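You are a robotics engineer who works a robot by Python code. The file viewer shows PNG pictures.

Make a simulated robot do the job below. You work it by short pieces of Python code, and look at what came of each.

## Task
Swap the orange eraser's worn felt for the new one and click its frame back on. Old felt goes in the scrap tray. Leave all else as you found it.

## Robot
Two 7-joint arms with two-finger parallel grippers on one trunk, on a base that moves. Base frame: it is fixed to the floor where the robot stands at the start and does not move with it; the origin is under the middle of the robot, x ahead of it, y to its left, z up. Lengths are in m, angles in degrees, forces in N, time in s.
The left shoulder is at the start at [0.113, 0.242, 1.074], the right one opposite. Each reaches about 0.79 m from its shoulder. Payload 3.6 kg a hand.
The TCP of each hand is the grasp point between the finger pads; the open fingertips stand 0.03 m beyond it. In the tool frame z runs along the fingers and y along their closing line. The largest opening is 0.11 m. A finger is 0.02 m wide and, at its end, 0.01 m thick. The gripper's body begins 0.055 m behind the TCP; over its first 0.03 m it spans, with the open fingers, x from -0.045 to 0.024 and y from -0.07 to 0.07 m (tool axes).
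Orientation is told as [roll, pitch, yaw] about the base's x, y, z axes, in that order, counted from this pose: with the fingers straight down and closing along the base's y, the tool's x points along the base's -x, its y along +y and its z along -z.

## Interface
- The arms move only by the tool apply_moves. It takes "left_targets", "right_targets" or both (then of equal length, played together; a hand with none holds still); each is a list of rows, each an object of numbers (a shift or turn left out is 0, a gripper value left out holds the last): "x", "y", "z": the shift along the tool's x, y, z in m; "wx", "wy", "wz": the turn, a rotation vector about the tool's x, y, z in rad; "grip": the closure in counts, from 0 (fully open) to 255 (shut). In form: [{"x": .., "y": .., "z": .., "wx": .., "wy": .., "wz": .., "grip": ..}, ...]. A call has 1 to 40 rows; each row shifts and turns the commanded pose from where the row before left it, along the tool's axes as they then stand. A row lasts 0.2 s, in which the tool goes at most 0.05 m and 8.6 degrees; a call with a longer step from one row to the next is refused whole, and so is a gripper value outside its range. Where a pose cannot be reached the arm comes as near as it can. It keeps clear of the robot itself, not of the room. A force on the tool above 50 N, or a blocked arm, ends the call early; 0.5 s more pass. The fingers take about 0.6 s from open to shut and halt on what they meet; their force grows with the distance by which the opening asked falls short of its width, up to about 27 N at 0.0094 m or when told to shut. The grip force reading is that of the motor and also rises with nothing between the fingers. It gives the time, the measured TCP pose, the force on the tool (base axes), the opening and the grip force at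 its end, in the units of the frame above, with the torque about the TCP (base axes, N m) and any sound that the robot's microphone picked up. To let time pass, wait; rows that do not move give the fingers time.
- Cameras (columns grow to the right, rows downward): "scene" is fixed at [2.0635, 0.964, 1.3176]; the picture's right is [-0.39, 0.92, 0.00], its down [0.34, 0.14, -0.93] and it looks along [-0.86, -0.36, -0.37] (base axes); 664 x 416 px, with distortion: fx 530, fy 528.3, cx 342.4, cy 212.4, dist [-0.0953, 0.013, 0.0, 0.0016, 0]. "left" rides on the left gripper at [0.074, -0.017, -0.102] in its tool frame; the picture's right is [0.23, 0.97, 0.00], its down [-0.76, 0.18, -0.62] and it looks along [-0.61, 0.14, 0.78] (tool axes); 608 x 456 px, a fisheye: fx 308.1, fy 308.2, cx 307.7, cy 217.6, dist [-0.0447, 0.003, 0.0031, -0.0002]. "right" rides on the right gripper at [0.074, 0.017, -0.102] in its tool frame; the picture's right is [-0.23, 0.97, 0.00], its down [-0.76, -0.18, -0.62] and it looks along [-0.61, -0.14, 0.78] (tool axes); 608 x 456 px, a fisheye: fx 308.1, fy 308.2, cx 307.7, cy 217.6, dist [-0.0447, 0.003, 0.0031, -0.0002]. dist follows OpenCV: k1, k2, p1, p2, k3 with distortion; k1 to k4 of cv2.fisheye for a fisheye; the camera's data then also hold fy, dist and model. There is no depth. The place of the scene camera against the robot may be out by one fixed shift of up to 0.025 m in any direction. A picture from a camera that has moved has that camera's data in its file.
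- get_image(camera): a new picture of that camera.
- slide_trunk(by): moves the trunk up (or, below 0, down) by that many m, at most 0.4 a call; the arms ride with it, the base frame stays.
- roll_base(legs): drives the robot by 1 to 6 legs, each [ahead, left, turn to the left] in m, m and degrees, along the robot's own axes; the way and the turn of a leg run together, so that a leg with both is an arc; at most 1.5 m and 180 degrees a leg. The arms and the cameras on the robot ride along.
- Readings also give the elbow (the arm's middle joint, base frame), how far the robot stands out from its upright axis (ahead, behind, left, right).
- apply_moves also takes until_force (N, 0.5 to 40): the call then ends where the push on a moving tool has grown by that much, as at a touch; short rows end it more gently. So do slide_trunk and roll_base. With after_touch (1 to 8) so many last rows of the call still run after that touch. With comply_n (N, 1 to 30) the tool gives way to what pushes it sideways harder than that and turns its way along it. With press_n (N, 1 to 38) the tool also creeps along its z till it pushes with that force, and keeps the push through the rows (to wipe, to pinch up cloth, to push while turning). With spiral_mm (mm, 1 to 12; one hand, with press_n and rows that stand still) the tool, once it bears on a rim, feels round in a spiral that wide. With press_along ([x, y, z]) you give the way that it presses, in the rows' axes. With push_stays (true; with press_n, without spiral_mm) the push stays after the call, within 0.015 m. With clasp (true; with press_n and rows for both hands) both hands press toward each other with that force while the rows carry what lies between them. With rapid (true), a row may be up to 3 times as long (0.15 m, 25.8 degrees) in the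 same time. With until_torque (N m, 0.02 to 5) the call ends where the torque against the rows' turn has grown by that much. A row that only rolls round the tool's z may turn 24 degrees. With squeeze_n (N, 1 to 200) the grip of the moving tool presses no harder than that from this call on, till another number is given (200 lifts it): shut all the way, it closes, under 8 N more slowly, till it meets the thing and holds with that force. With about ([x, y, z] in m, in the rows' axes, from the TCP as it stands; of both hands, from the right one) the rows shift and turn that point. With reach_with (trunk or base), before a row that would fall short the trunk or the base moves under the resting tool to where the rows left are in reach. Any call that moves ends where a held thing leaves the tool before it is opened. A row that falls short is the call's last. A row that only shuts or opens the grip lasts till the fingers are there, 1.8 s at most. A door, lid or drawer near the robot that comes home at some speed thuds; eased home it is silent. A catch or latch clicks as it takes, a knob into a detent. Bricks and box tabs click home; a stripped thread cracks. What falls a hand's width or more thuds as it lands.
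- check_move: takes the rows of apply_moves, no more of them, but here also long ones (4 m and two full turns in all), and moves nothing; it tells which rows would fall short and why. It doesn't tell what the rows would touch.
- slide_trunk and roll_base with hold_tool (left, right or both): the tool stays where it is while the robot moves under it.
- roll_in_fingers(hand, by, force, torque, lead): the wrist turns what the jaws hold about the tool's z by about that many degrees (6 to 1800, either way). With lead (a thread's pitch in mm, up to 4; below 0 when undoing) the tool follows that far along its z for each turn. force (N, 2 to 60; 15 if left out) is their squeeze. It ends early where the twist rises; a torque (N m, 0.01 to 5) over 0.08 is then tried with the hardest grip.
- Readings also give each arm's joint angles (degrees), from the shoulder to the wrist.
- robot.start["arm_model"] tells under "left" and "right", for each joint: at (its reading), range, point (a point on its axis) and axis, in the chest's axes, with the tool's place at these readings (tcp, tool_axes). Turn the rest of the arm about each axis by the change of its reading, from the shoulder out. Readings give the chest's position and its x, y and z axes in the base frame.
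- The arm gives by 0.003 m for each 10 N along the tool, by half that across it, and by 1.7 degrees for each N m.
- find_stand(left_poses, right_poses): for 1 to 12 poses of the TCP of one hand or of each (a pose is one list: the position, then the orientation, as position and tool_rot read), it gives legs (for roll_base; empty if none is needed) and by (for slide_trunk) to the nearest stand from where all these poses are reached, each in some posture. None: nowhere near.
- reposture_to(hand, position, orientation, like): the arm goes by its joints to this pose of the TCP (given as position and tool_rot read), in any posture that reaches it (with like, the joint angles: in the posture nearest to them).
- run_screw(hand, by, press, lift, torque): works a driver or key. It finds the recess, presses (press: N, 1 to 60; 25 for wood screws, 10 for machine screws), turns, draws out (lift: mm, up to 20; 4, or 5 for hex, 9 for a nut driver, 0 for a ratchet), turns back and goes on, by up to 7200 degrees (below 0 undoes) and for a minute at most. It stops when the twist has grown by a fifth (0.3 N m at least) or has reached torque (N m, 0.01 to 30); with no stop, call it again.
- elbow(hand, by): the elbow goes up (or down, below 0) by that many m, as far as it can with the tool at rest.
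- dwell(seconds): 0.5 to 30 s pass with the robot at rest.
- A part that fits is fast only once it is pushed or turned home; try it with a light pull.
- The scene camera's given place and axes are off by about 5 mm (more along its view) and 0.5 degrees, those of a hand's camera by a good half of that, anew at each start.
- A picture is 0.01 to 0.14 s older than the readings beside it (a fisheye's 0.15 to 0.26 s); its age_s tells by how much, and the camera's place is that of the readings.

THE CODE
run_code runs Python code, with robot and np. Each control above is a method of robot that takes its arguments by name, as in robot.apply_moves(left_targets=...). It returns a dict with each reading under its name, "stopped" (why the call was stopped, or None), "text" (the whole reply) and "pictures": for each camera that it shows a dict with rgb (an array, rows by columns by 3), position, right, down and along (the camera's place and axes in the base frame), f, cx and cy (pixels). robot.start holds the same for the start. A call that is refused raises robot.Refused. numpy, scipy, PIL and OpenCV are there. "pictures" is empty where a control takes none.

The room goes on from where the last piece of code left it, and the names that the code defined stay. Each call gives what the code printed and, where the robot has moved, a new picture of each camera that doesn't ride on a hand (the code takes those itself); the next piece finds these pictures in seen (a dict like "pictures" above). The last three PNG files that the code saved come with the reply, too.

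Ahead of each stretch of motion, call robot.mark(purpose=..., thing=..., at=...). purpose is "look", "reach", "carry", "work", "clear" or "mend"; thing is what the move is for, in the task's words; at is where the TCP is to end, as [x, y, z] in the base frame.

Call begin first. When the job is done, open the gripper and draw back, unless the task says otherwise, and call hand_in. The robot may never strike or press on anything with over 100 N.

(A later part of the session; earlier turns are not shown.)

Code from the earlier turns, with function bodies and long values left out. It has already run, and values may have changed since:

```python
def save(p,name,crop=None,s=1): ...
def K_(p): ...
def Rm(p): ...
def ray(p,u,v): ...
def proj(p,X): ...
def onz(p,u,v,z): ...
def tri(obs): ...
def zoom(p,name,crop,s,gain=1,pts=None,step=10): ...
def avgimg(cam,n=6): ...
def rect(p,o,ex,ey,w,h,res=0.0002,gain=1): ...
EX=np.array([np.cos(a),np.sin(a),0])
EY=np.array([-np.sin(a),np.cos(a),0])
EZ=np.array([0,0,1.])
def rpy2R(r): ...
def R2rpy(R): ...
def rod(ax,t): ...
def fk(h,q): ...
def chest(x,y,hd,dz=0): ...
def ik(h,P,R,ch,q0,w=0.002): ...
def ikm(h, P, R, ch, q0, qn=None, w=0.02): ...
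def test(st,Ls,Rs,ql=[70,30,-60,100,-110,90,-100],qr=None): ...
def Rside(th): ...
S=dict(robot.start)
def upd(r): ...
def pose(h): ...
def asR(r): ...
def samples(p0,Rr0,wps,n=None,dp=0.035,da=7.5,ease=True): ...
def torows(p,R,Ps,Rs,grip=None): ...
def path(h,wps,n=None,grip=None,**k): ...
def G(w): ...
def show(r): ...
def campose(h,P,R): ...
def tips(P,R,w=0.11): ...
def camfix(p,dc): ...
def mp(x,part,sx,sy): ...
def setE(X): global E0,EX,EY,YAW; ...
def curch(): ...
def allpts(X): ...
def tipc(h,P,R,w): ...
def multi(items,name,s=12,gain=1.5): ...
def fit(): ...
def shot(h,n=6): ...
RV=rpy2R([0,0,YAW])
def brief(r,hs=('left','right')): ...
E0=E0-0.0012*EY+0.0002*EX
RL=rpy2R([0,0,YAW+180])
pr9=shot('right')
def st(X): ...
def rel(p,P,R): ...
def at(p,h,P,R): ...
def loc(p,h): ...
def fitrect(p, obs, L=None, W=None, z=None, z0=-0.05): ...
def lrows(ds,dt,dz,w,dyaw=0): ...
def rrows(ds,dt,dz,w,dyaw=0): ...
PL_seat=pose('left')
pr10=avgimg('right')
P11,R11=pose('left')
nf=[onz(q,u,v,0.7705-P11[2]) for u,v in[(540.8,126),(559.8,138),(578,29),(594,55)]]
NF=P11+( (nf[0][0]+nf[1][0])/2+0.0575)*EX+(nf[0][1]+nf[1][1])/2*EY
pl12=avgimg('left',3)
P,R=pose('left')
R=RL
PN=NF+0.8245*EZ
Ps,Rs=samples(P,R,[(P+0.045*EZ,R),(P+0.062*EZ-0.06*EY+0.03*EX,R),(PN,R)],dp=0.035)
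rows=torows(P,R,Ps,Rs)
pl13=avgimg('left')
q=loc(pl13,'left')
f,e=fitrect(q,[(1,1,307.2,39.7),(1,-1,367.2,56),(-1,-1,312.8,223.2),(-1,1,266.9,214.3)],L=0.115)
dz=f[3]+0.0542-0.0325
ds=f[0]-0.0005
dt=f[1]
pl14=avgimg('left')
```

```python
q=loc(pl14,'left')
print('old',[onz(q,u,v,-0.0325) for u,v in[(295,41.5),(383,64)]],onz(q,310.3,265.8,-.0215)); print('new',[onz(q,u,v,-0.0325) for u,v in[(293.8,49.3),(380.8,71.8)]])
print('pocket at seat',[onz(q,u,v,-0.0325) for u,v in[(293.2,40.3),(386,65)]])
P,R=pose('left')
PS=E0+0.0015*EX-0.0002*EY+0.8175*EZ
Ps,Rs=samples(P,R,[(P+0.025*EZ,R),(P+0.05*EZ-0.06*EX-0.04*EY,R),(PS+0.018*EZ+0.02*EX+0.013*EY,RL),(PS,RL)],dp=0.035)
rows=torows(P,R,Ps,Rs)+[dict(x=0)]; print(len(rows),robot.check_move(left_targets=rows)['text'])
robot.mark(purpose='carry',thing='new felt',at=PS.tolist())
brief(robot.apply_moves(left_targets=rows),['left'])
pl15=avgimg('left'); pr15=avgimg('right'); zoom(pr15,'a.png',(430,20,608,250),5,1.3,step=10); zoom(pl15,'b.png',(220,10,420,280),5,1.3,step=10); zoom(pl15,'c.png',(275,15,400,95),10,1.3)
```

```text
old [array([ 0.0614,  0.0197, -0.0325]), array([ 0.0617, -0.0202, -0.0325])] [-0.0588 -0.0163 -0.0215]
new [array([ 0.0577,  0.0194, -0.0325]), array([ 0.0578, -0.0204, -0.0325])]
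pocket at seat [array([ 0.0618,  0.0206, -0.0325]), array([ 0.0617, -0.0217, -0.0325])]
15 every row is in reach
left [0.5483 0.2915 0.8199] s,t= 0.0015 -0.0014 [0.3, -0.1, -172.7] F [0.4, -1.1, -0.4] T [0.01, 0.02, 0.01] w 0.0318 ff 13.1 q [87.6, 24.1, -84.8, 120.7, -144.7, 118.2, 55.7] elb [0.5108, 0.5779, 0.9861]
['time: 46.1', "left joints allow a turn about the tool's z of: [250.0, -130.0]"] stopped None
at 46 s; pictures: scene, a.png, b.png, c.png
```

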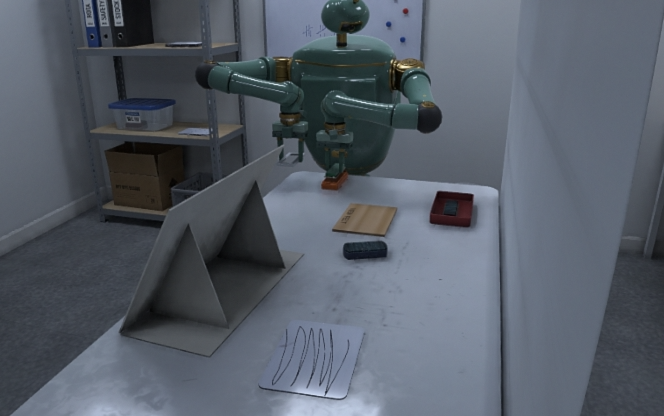

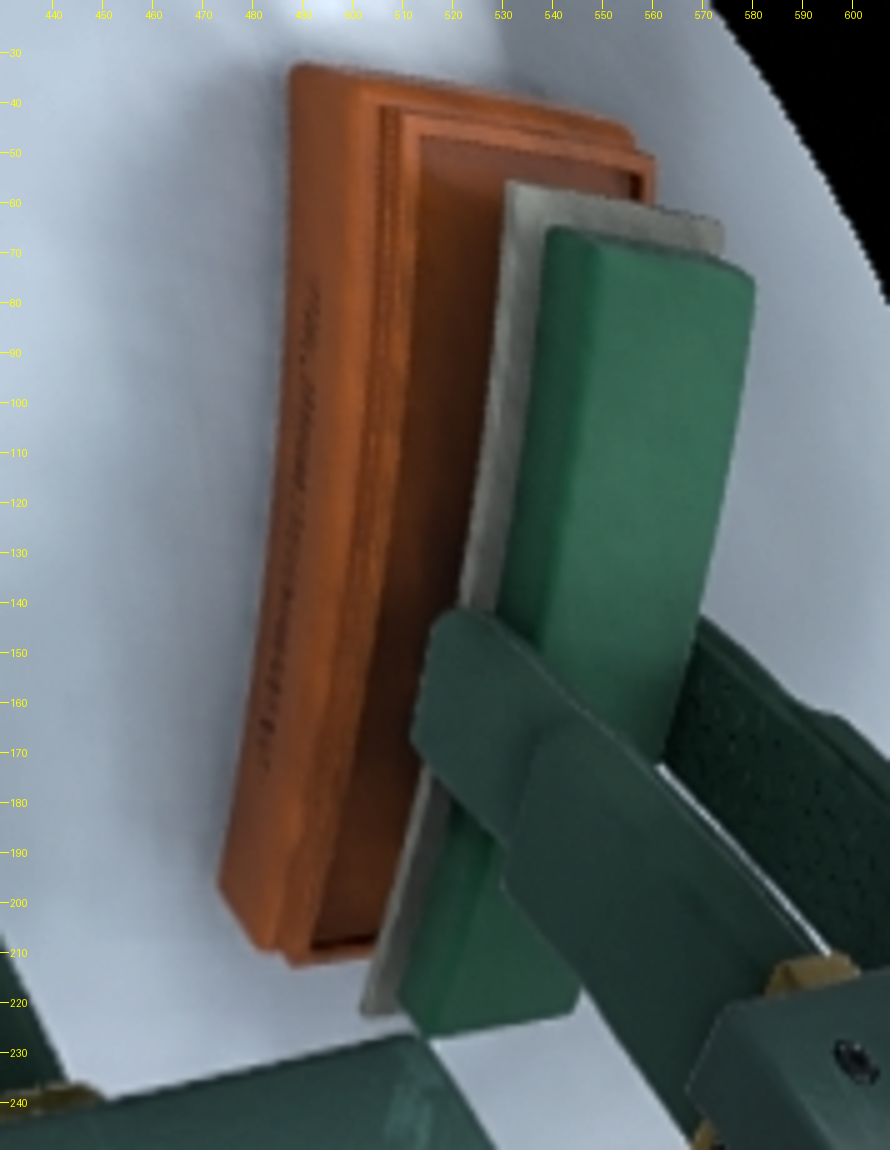

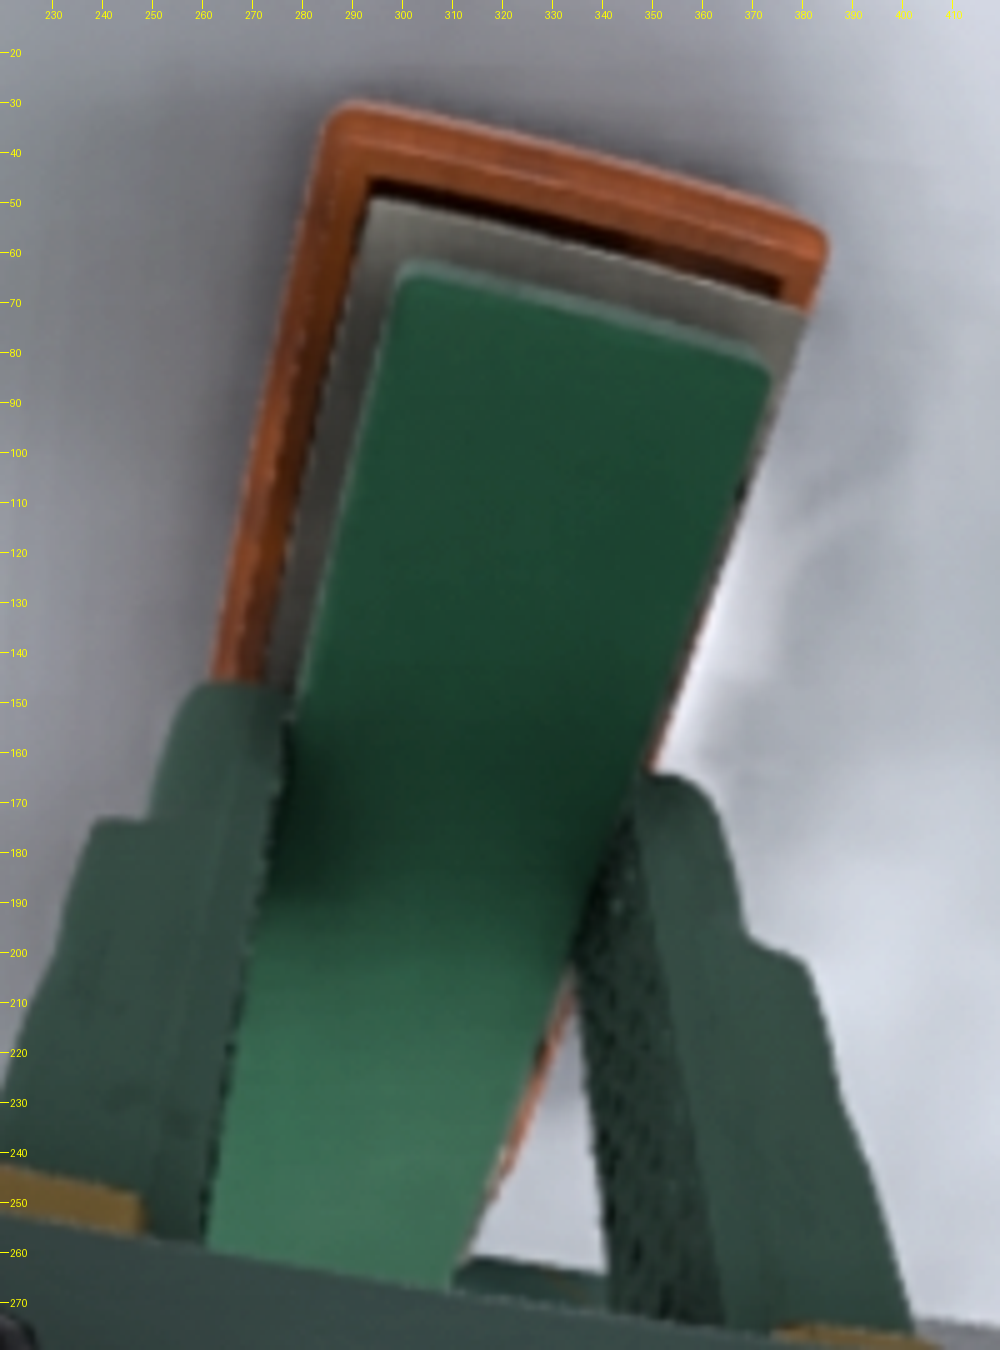

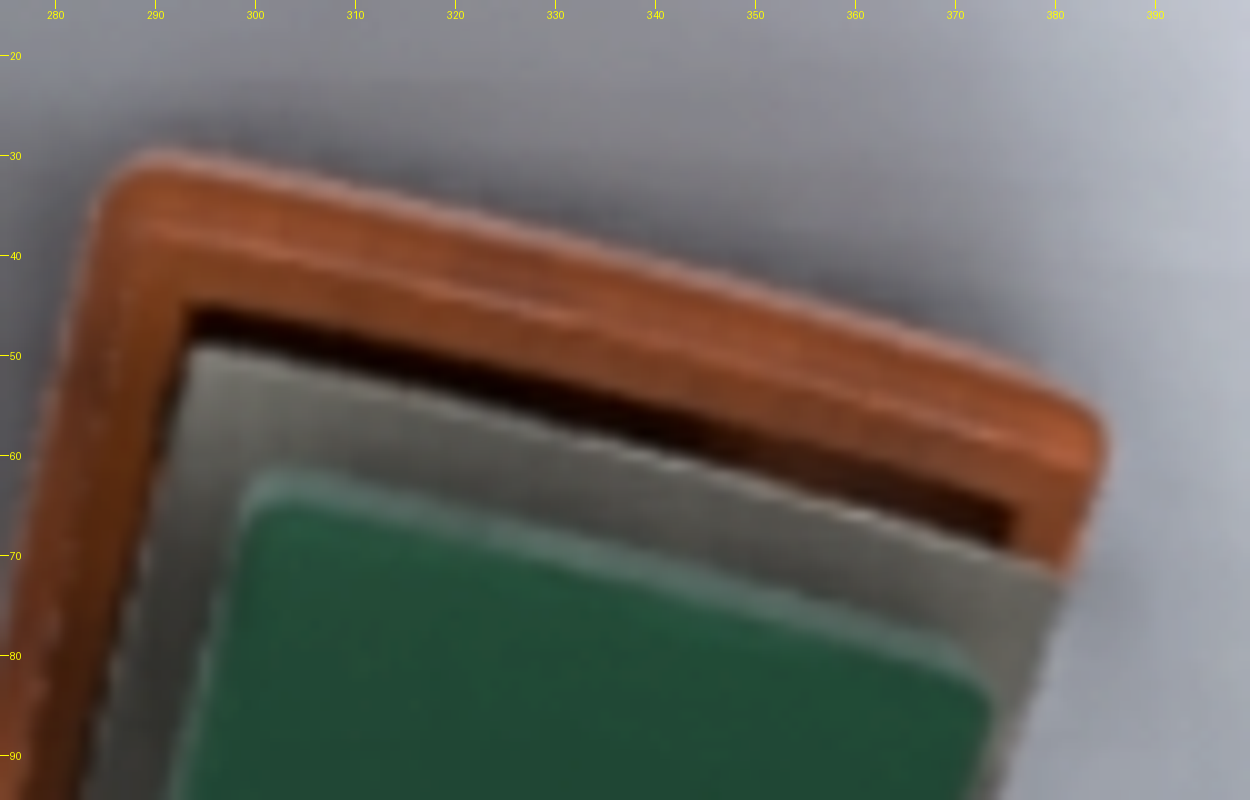

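```python
pk=np.array([st(onz(pr9,u,v,.7755)) for u,v in [(513.3,46.5),(558.3,54),(491.8,209.3)]]); print('pocket',pk)
q=loc(pl15,'left'); pt=np.array([onz(q,u,v,-0.0325) for u,v in[(293.8,48.8),(380.8,71.6)]])
for dz in (0.011,0.0125,0.014):
    pp=np.array([st(onz(pr9,u,v,.7755+dz)) for u,v in [(531,55.3),(574,63.3),(501.8,222.8)]]); 
    print(dz,'R: pocket-plate',(pk-pp)[:,:2].round(4).tolist())
    pc=np.array([onz(q,u,v,-0.0325-dz) for u,v in[(293.2,44.2),(376.3,65.3)]]); print('   L: pocket-plate',(pc-pt)[:,:2].round(4).tolist(),'width',pc[0,1]-pc[1,1])
    print('   L rim outer right edge',[onz(q,u,v,-0.0325-dz)[:2] for u,v in [(381.5,71),(350.5,162),(334,207),(322,238)]])
print('seat',[onz(q,u,v,-0.0325)[:2] for u,v in [(392,68),(358,163),(336,220),(318.5,263)]])
```

```text
pocket [[-0.0642 -0.0221  0.7755]
 [-0.0644  0.0208  0.7755]
 [ 0.062  -0.0215  0.7755]]
0.011 R: pocket-plate [[-0.0025, -0.0064], [-0.0027, -0.0064], [-0.0056, -0.0057]]
   L: pocket-plate [[0.0008, 0.001], [0.001, 0.0001]] width 0.040722027196160845
   L rim outer right edge [array([ 0.0569, -0.0236]), array([ 0.0035, -0.0237]), array([-0.0283, -0.0235]), array([-0.0544, -0.023 ])]
0.0125 R: pocket-plate [[-0.0023, -0.0052], [-0.0025, -0.0048], [-0.0041, -0.0044]]
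   L: pocket-plate [[0.0006, 0.001], [0.0008, -0.0002]] width 0.041134864691855746
   L rim outer right edge [array([ 0.0567, -0.024 ]), array([ 0.0027, -0.0241]), array([-0.0294, -0.0239]), array([-0.0557, -0.0235])]
0.014 R: pocket-plate [[-0.0021, -0.0039], [-0.0023, -0.0031], [-0.0026, -0.0032]]
   L: pocket-plate [[0.0004, 0.0011], [0.0006, -0.0006]] width 0.041547702187550634
   L rim outer right edge [array([ 0.0565, -0.0244]), array([ 0.002 , -0.0245]), array([-0.0304, -0.0243]), array([-0.057 , -0.0239])]
seat [array([ 0.0613, -0.0248]), array([ 0.0093, -0.0246]), array([-0.0293, -0.0243]), array([-0.0667, -0.0237])]
at 46 s; pictures: none, as the robot has not moved
```

```python
robot.mark(purpose='carry',thing='new felt',at=(PL_seat[0]+0.003*EX).tolist())
brief(robot.apply_moves(left_targets=lrows(-0.0006,-0.0002,-0.012,[2,2,1])+[dict(x=0)]),['left'])
pl16=avgimg('left'); pr16=avgimg('right'); zoom(pr16,'a.png',(460,20,608,230),6,1.3,step=10); zoom(pl16,'b.png',(220,10,420,280),5,1.3,step=10); zoom(pl16,'c.png',(275,15,400,95),10,1.3)
```

```text
left [0.5465 0.292  0.8077] s,t= -0.0002 -0.0007 [0.2, -0.5, -172.3] F [-0.3, 0.5, 4.2] T [0.05, 0.25, -0.07] w 0.0319 ff 13.0 q [86.2, 24.1, -85.7, 120.0, -145.5, 117.1, 56.0] elb [0.5058, 0.578, 0.979]
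['time: 47.1', "left joints allow a turn about the tool's z of: [250.0, -130.0]"] stopped None
at 47 s; pictures: scene, a.png, b.png, c.png
```

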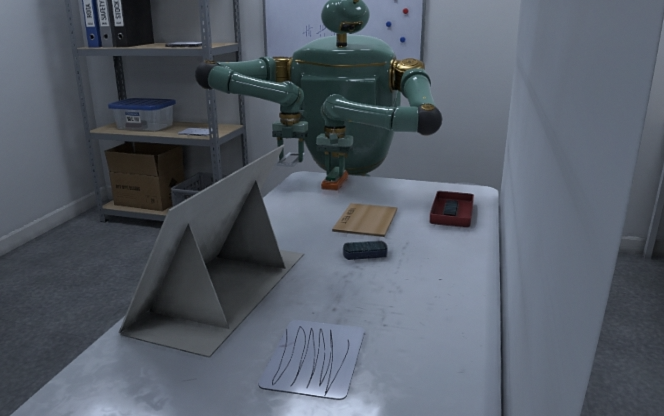

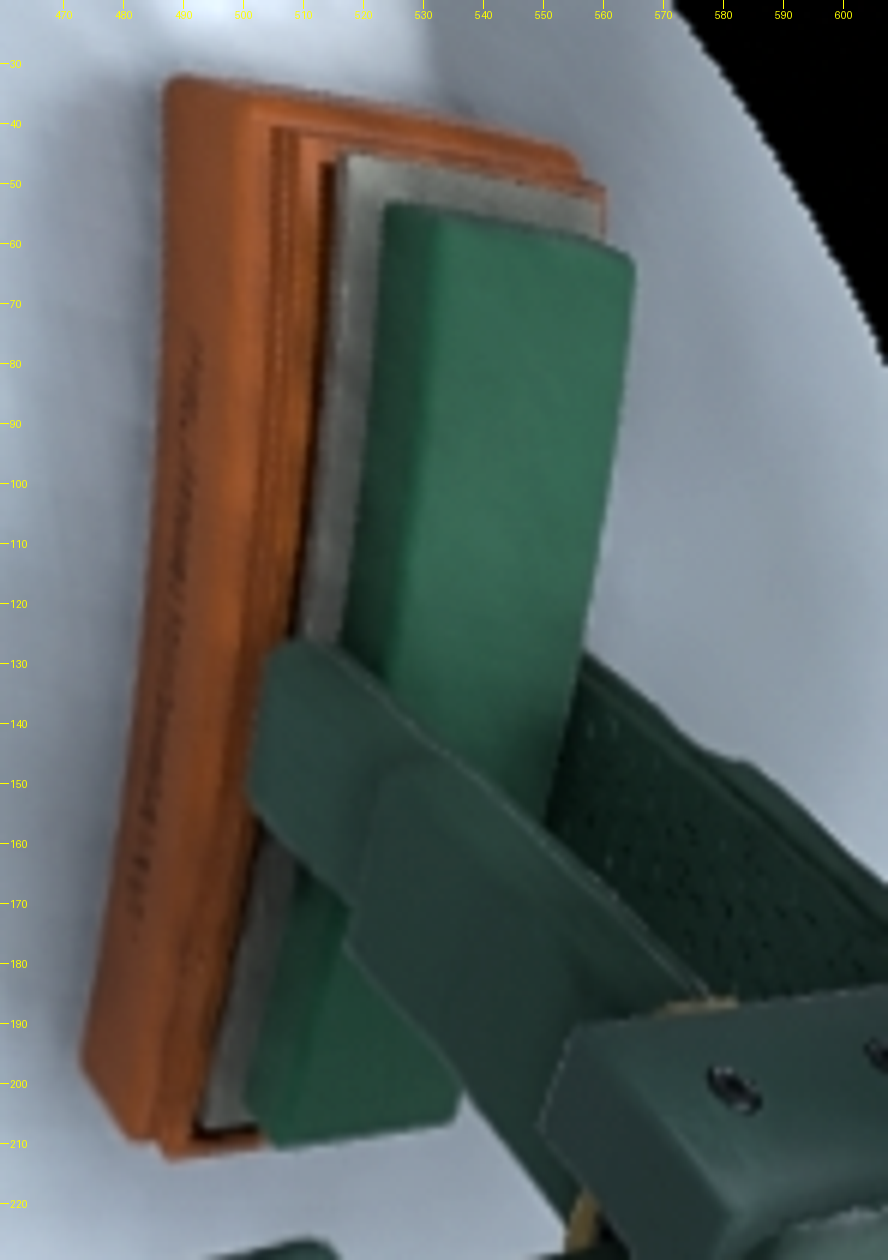

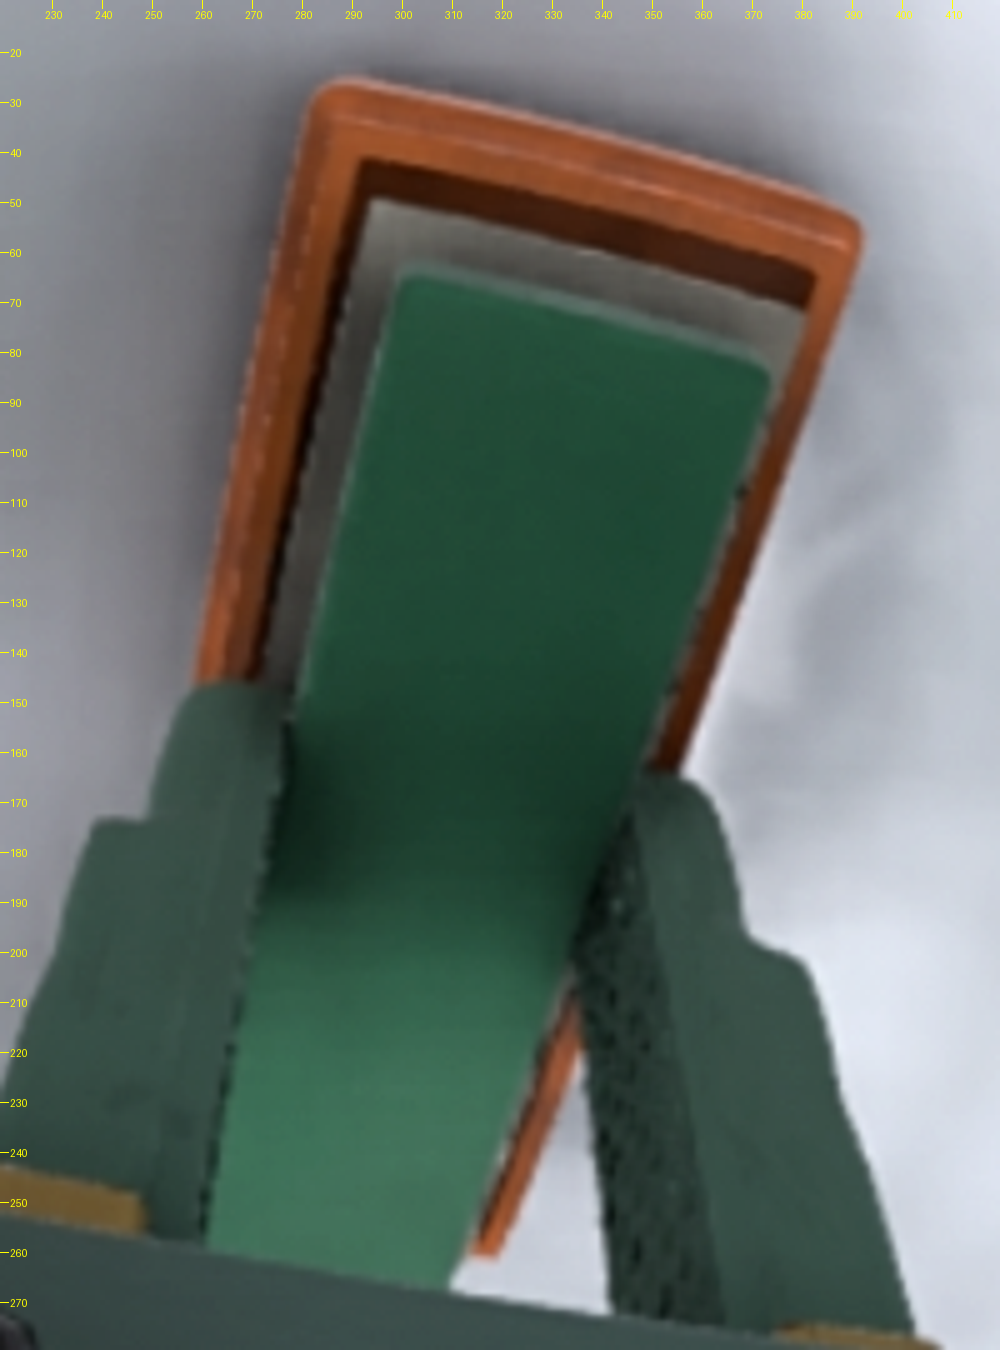

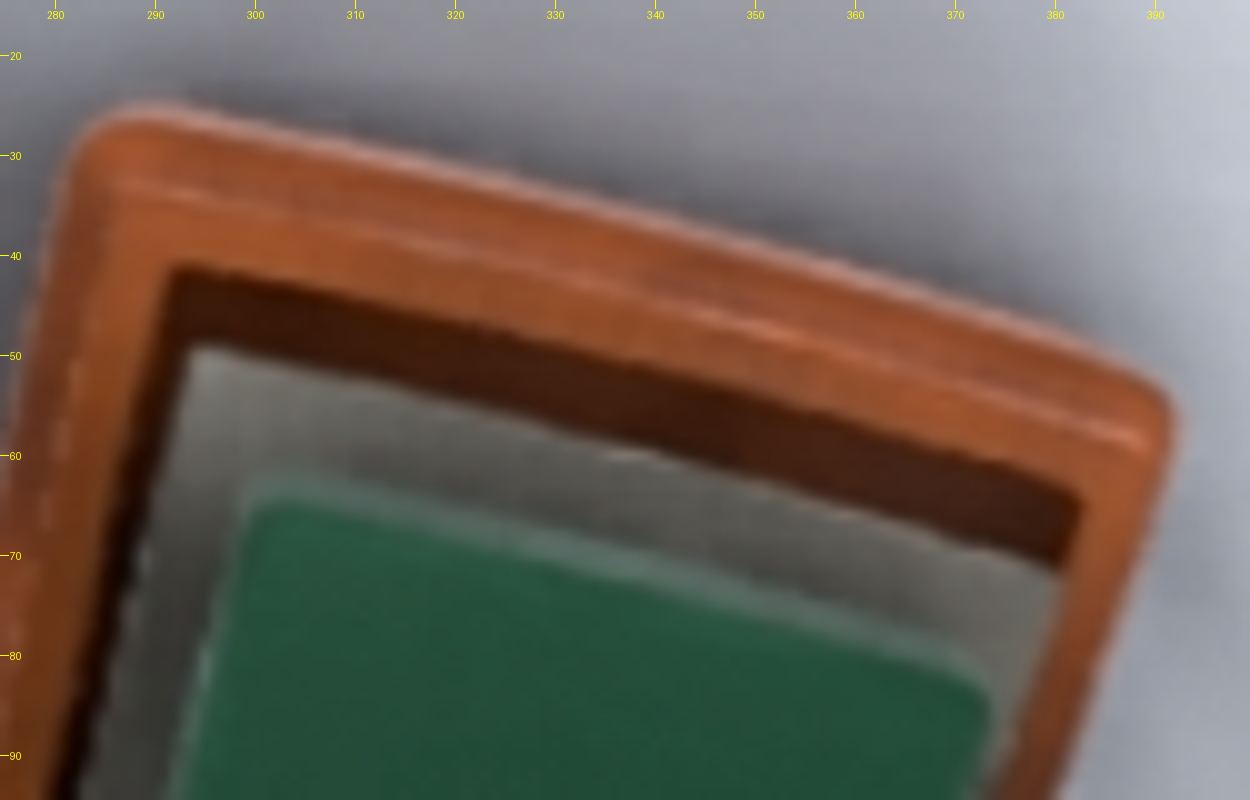

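```python
robot.mark(purpose='carry',thing='new felt',at=(PL_seat[0]+0.003*EX).tolist())
brief(robot.apply_moves(left_targets=lrows(0,0,0.0022,[1])+lrows(0.002,0.0005,0,[1,1])+[dict(x=0)]),['left'])
pl17=avgimg('left'); pr17=avgimg('right'); zoom(pr17,'a.png',(460,20,608,230),6,1.3,step=10); zoom(pl17,'b.png',(220,10,420,280),5,1.3,step=10); zoom(pl17,'c.png',(275,15,400,95),10,1.3)
```

```text
left [0.5481 0.293  0.8094] s,t= 0.0015 0.0001 [0.2, -0.1, -172.1] F [-0.5, 0.2, -0.5] T [-0.03, 0.01, 0.03] w 0.0318 ff 13.3 q [86.3, 24.3, -85.6, 120.1, -145.7, 117.0, 56.1] elb [0.5052, 0.5792, 0.9778]
['time: 48.0', "left joints allow a turn about the tool's z of: [250.0, -130.0]"] stopped None
at 48 s; pictures: scene, a.png, b.png, c.png
```

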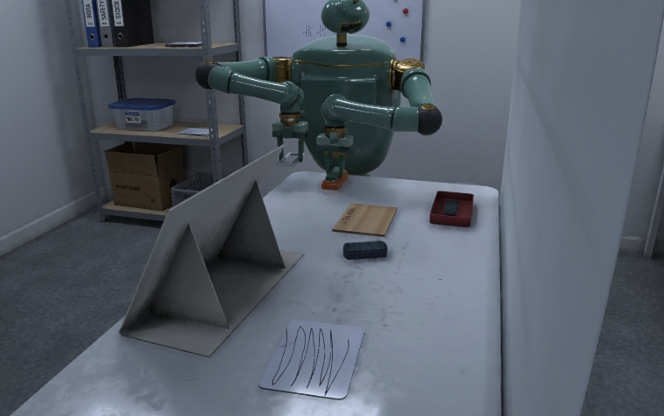

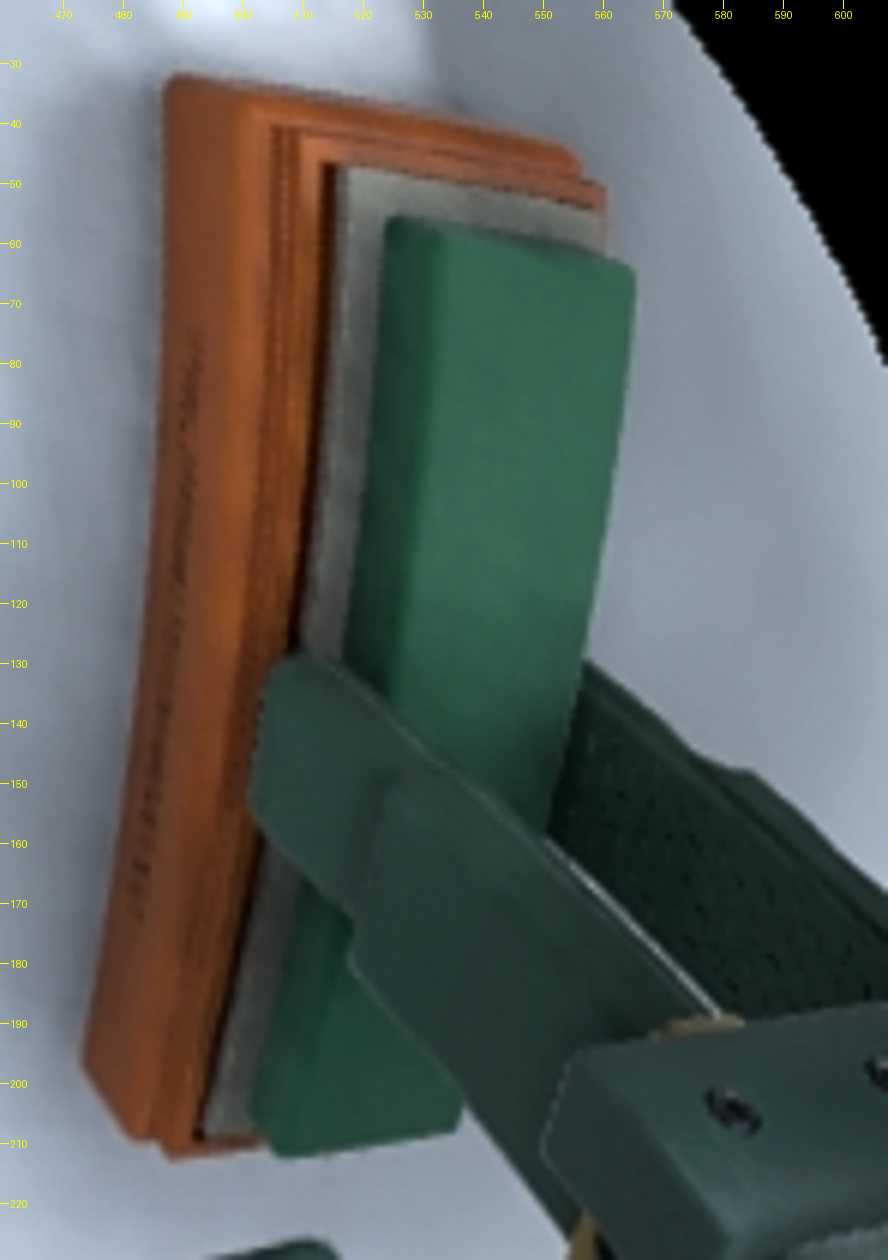

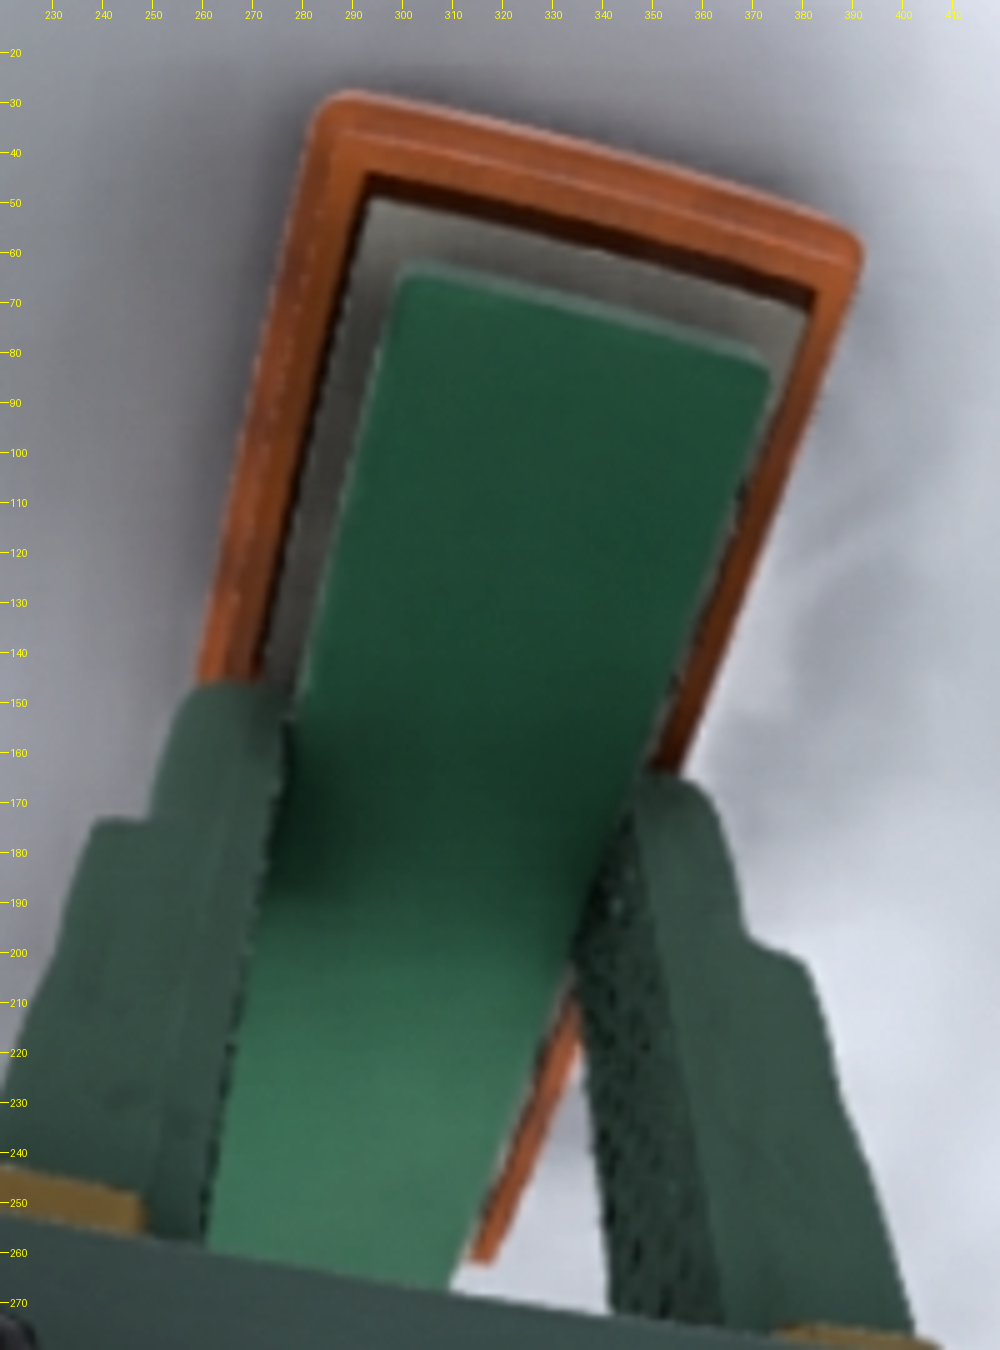

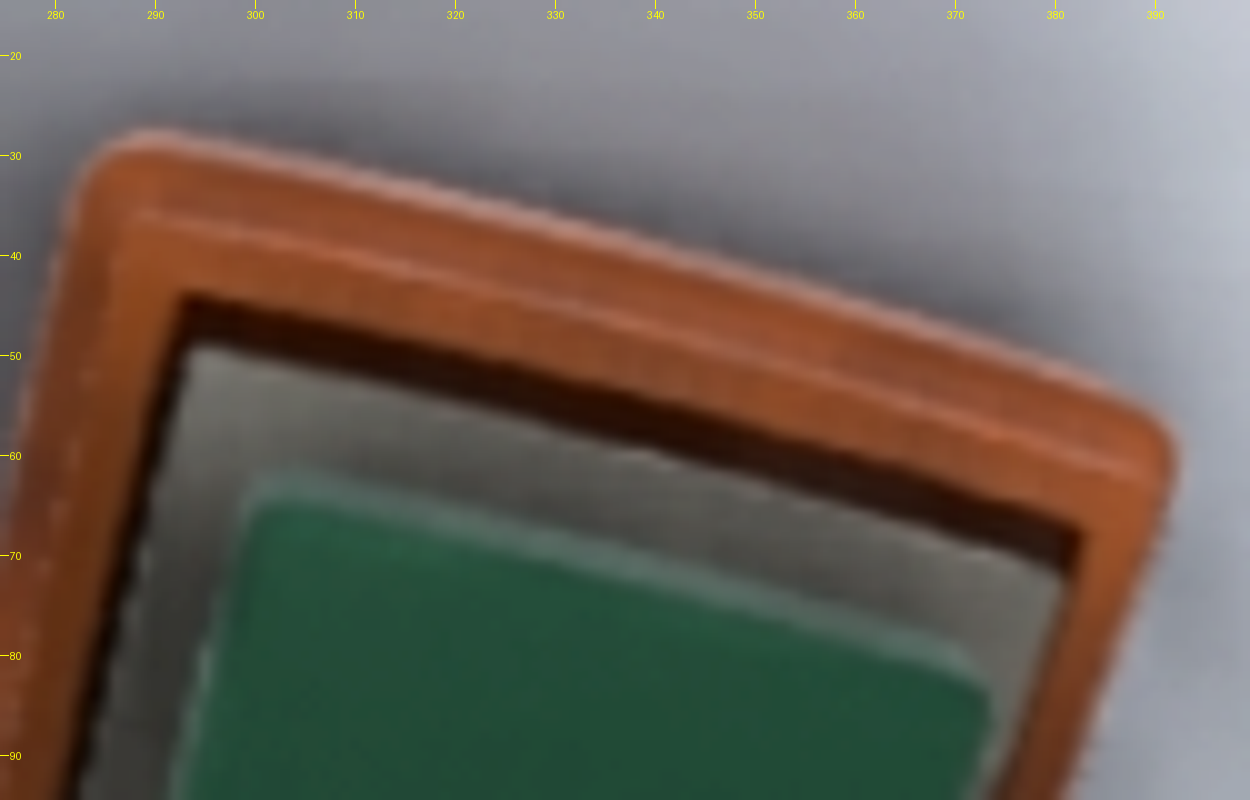

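```python
robot.mark(purpose='carry',thing='new felt',at=(PL_seat[0]+0.003*EX).tolist())
brief(robot.apply_moves(left_targets=lrows(0.0011,0.0001,-0.0002,[1])+lrows(0,0,-0.006,[1]*6),until_force=3),['left'])
pl18=avgimg('left'); pr18=avgimg('right'); multi([(pr10,(465,25,580,220),None),(pr18,(465,25,580,220),None)],'a.png',6,1.3); zoom(pl18,'b.png',(220,10,420,280),5,1.3,step=10); zoom(pl18,'c.png',(275,15,400,95),10,1.3)
```

```text
left [0.5502 0.293  0.8061] s,t= 0.0036 -0.0002 [0.2, -0.1, -172.1] F [-0.2, -0.6, 0.2] T [-0.01, -0.01, -0.04] w 0.0318 ff 13.0 q [86.1, 24.5, -85.8, 119.8, -145.8, 116.6, 55.9] elb [0.5056, 0.5804, 0.9797]
['time: 49.7', "left joints allow a turn about the tool's z of: [250.0, -130.0]", "stopped in row 6 (left hand): the force on the tool changed by as much as was asked; the commanded pose now lies on the row's line, as far along as the tool got"] stopped stopped in row 6 (left hand): the force on the tool changed by as much as was asked; the commanded pose now lies on the row's line, as far along as the tool got
at 50 s; pictures: scene, a.png, b.png, c.png
```

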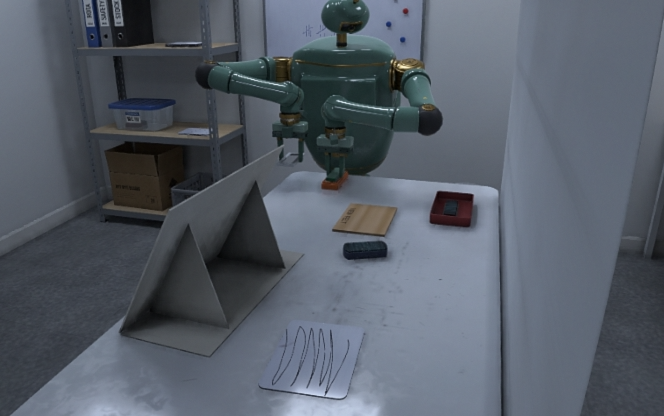

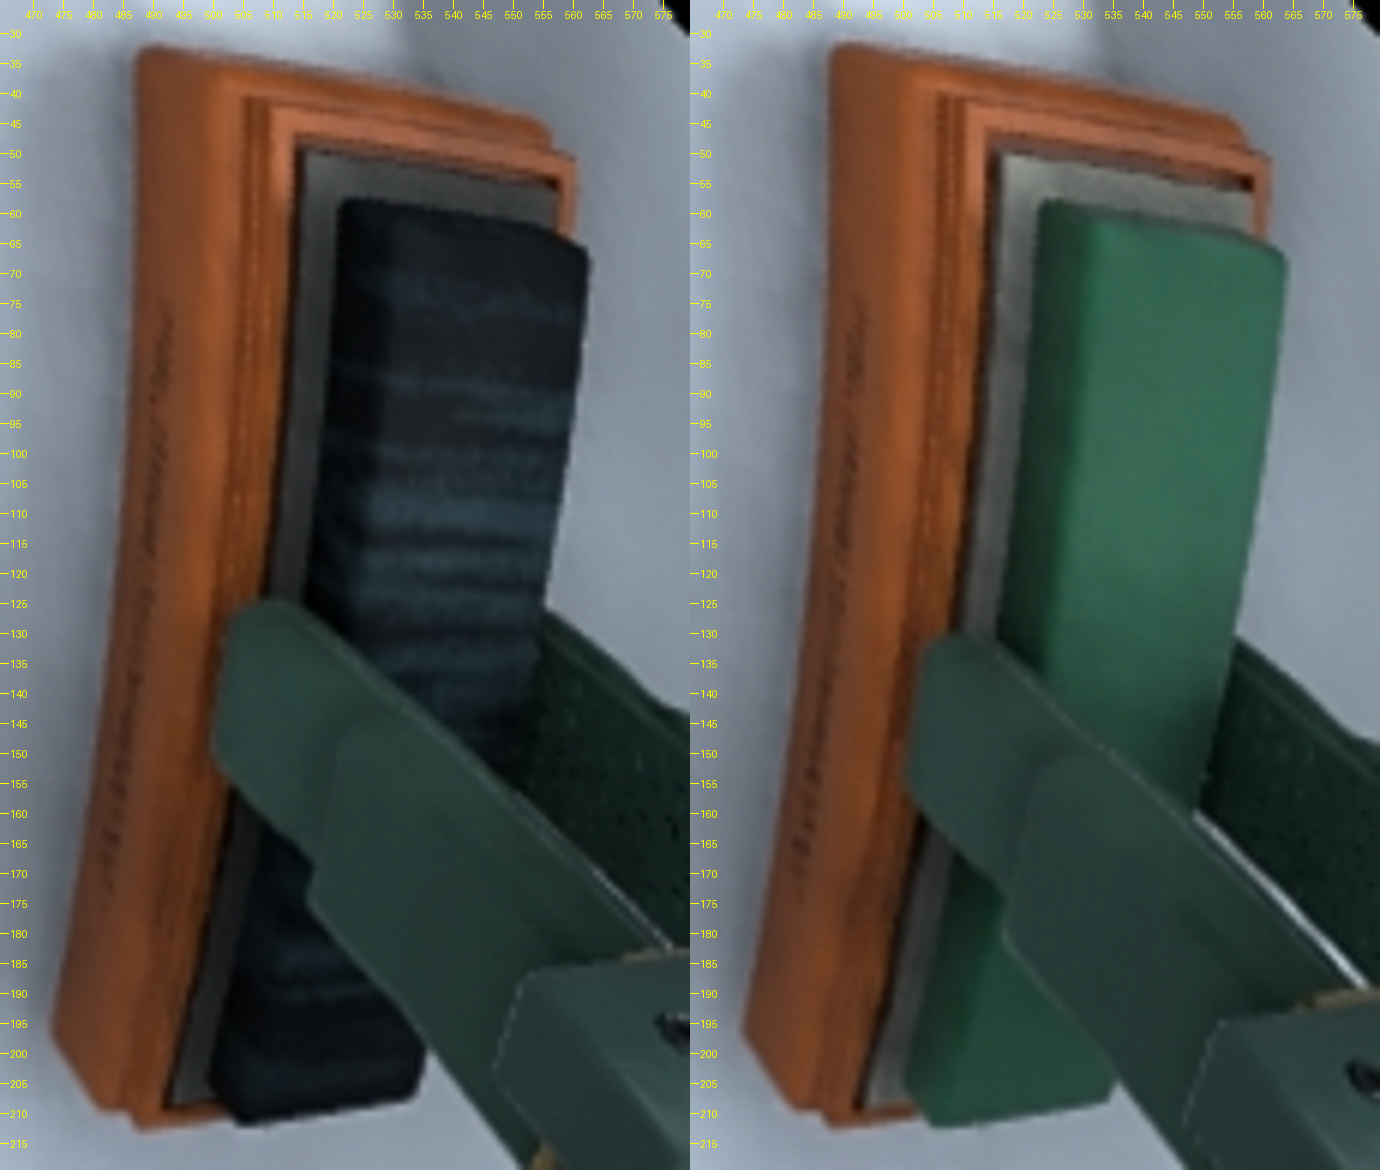

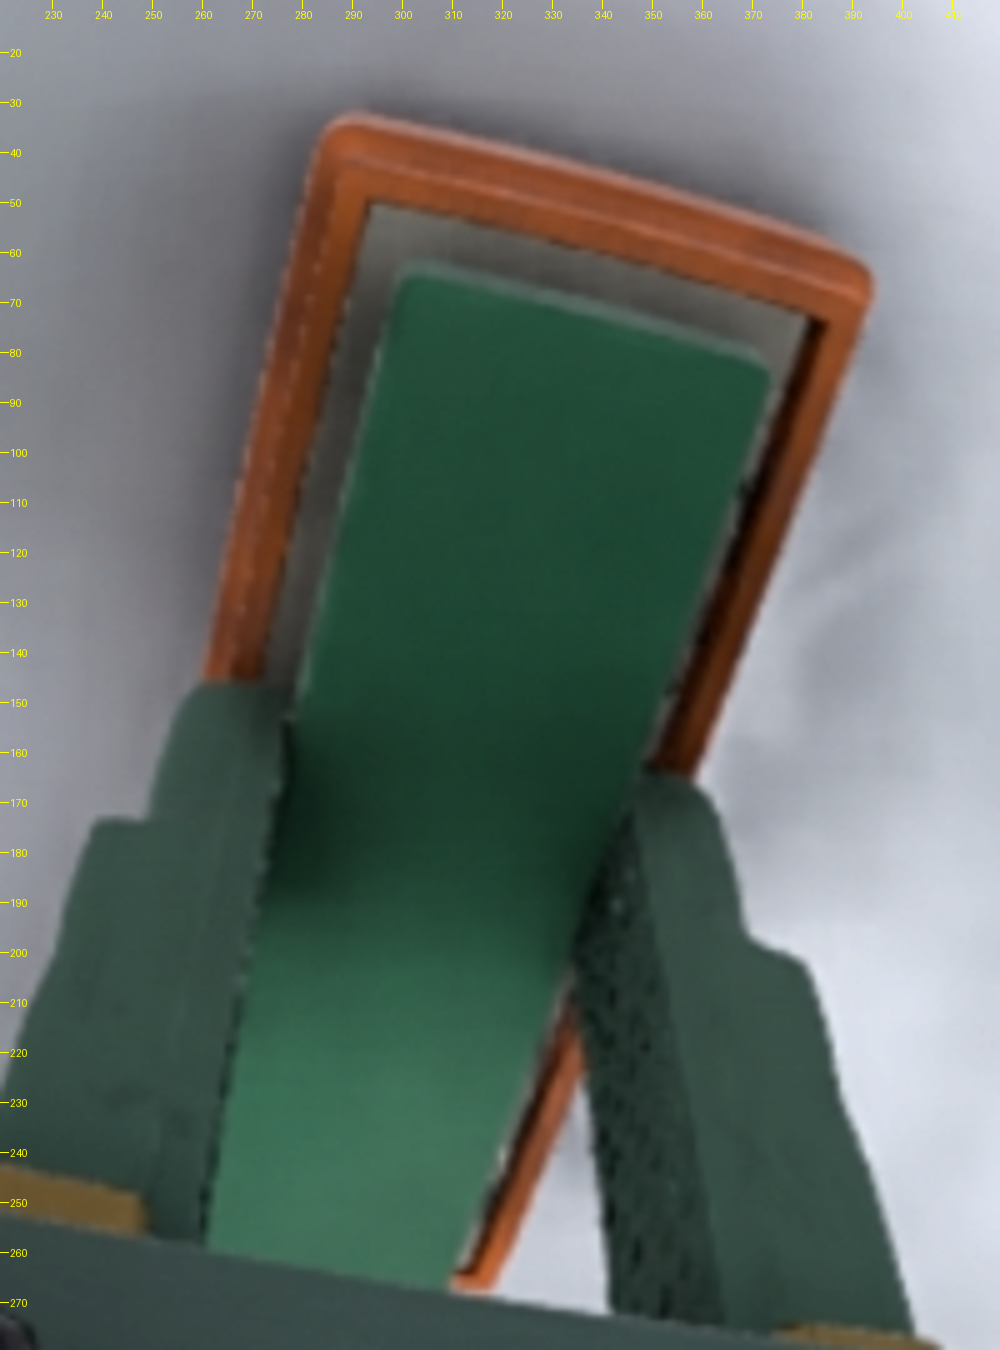

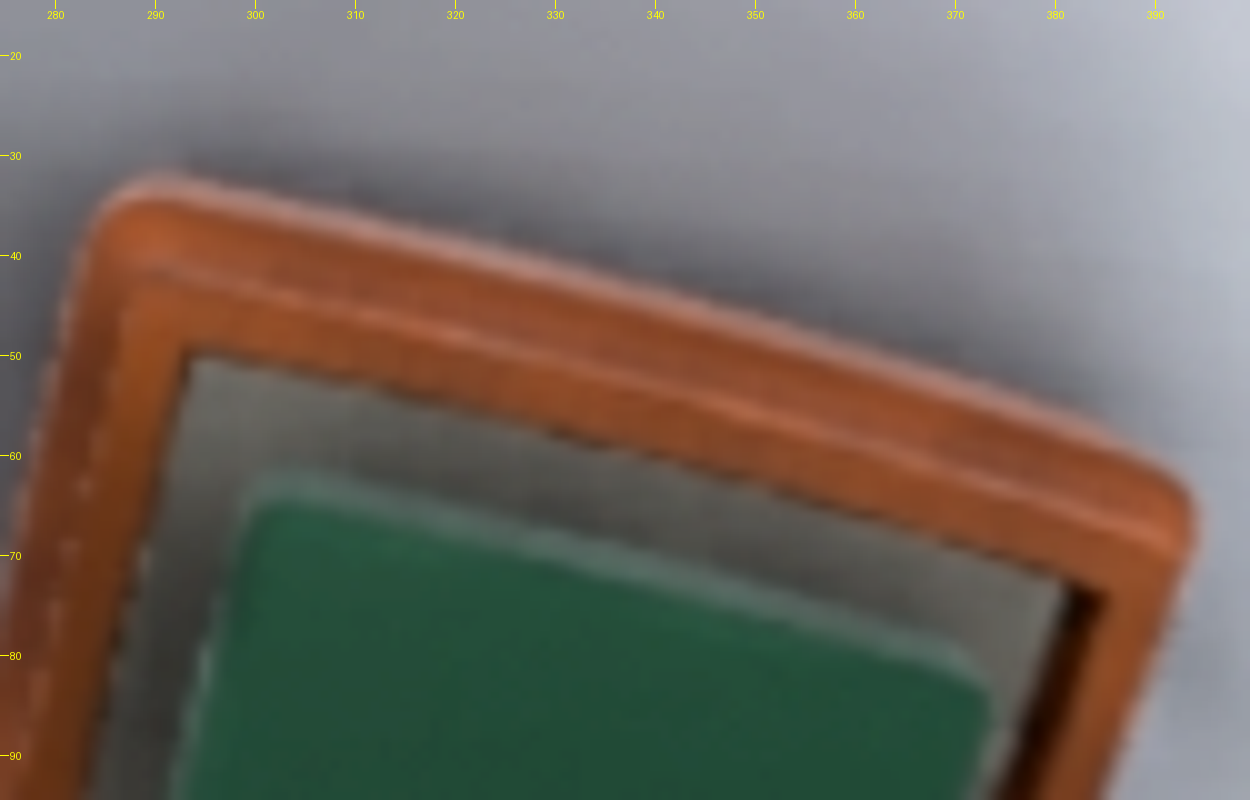

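```python
P,R=pose('left')
LPARK=E0+0.005*EX+0.165*EY+0.84*EZ
robot.mark(purpose='clear',thing='new felt',at=LPARK.tolist())
brief(robot.apply_moves(left_targets=lrows(-0.0006,-0.0005,0,[1])+[dict(x=0),dict(grip=G(0.05))]),['left'])
n=14
rl=path('left',[(P+0.028*EZ,RL),(P+0.038*EZ+0.04*EY,RL),(LPARK,RL)],n=9)+[dict(x=0)]*(n-9)
PF=E0+0.8225*EZ
Pr,Rr=pose('right')
rr=[dict(x=0)]*3+path('right',[(E0-0.012*EY+0.836*EZ,RV),(PF,RV)],n=10,dp=0.02)+[dict(x=0)]
print(robot.check_move(left_targets=rl,right_targets=rr)['text'],Pr,S['right_tool_rot'])
robot.mark(purpose='carry',thing="orange eraser's frame",at=PF.tolist())
brief(robot.apply_moves(left_targets=rl,right_targets=rr))
pl19=avgimg('left'); pr19=avgimg('right'); zoom(pr19,'a.png',(160,0,420,280),5,1.3,step=10); zoom(pl19,'b.png',(400,20,608,260),5,1.2,step=10)
```

```text
left [0.5477 0.2927 0.8069] s,t= 0.0011 -0.0002 [0.2, -0.1, -172.1] F [-0.3, 0.5, -0.3] T [-0.01, -0.04, -0.01] w 0.0497 ff 0.1 q [86.1, 24.3, -85.8, 120.1, -146.0, 116.7, 56.3] elb [0.5068, 0.5802, 0.9795]
['time: 50.6', "left joints allow a turn about the tool's z of: [250.0, -130.0]"] stopped None
every row is in reach [0.552  0.1354 0.8401] [-0.1, -0.3, 11.7]
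left [0.531  0.4572 0.8376] s,t= 0.0065 0.1651 [0.4, 0.0, -172.6] F [-0.8, 0.5, 0.6] T [0.01, 0.0, 0.0] w 0.0497 ff 0.1 q [88.7, 57.6, -81.3, 132.8, -136.4, 112.0, 38.3] elb [0.3971, 0.7115, 1.0247]
right [0.5489 0.2943 0.8223] s,t= 0.0025 0.0013 [-0.2, -0.3, 7.6] F [-0.4, -0.4, 0.0] T [0.01, 0.02, -0.02] w 0.0563 ff 26.7 q [105.6, 2.7, -101.5, 103.7, -121.0, 94.5, -108.0] elb [0.6092, 0.0148, 1.0718]
['time: 53.6', "left joints allow a turn about the tool's z of: [230.0, -150.0]", "right joints allow a turn about the tool's z of: [300.0, -70.0]"] stopped None
at 54 s; pictures: scene, a.png, b.png
```

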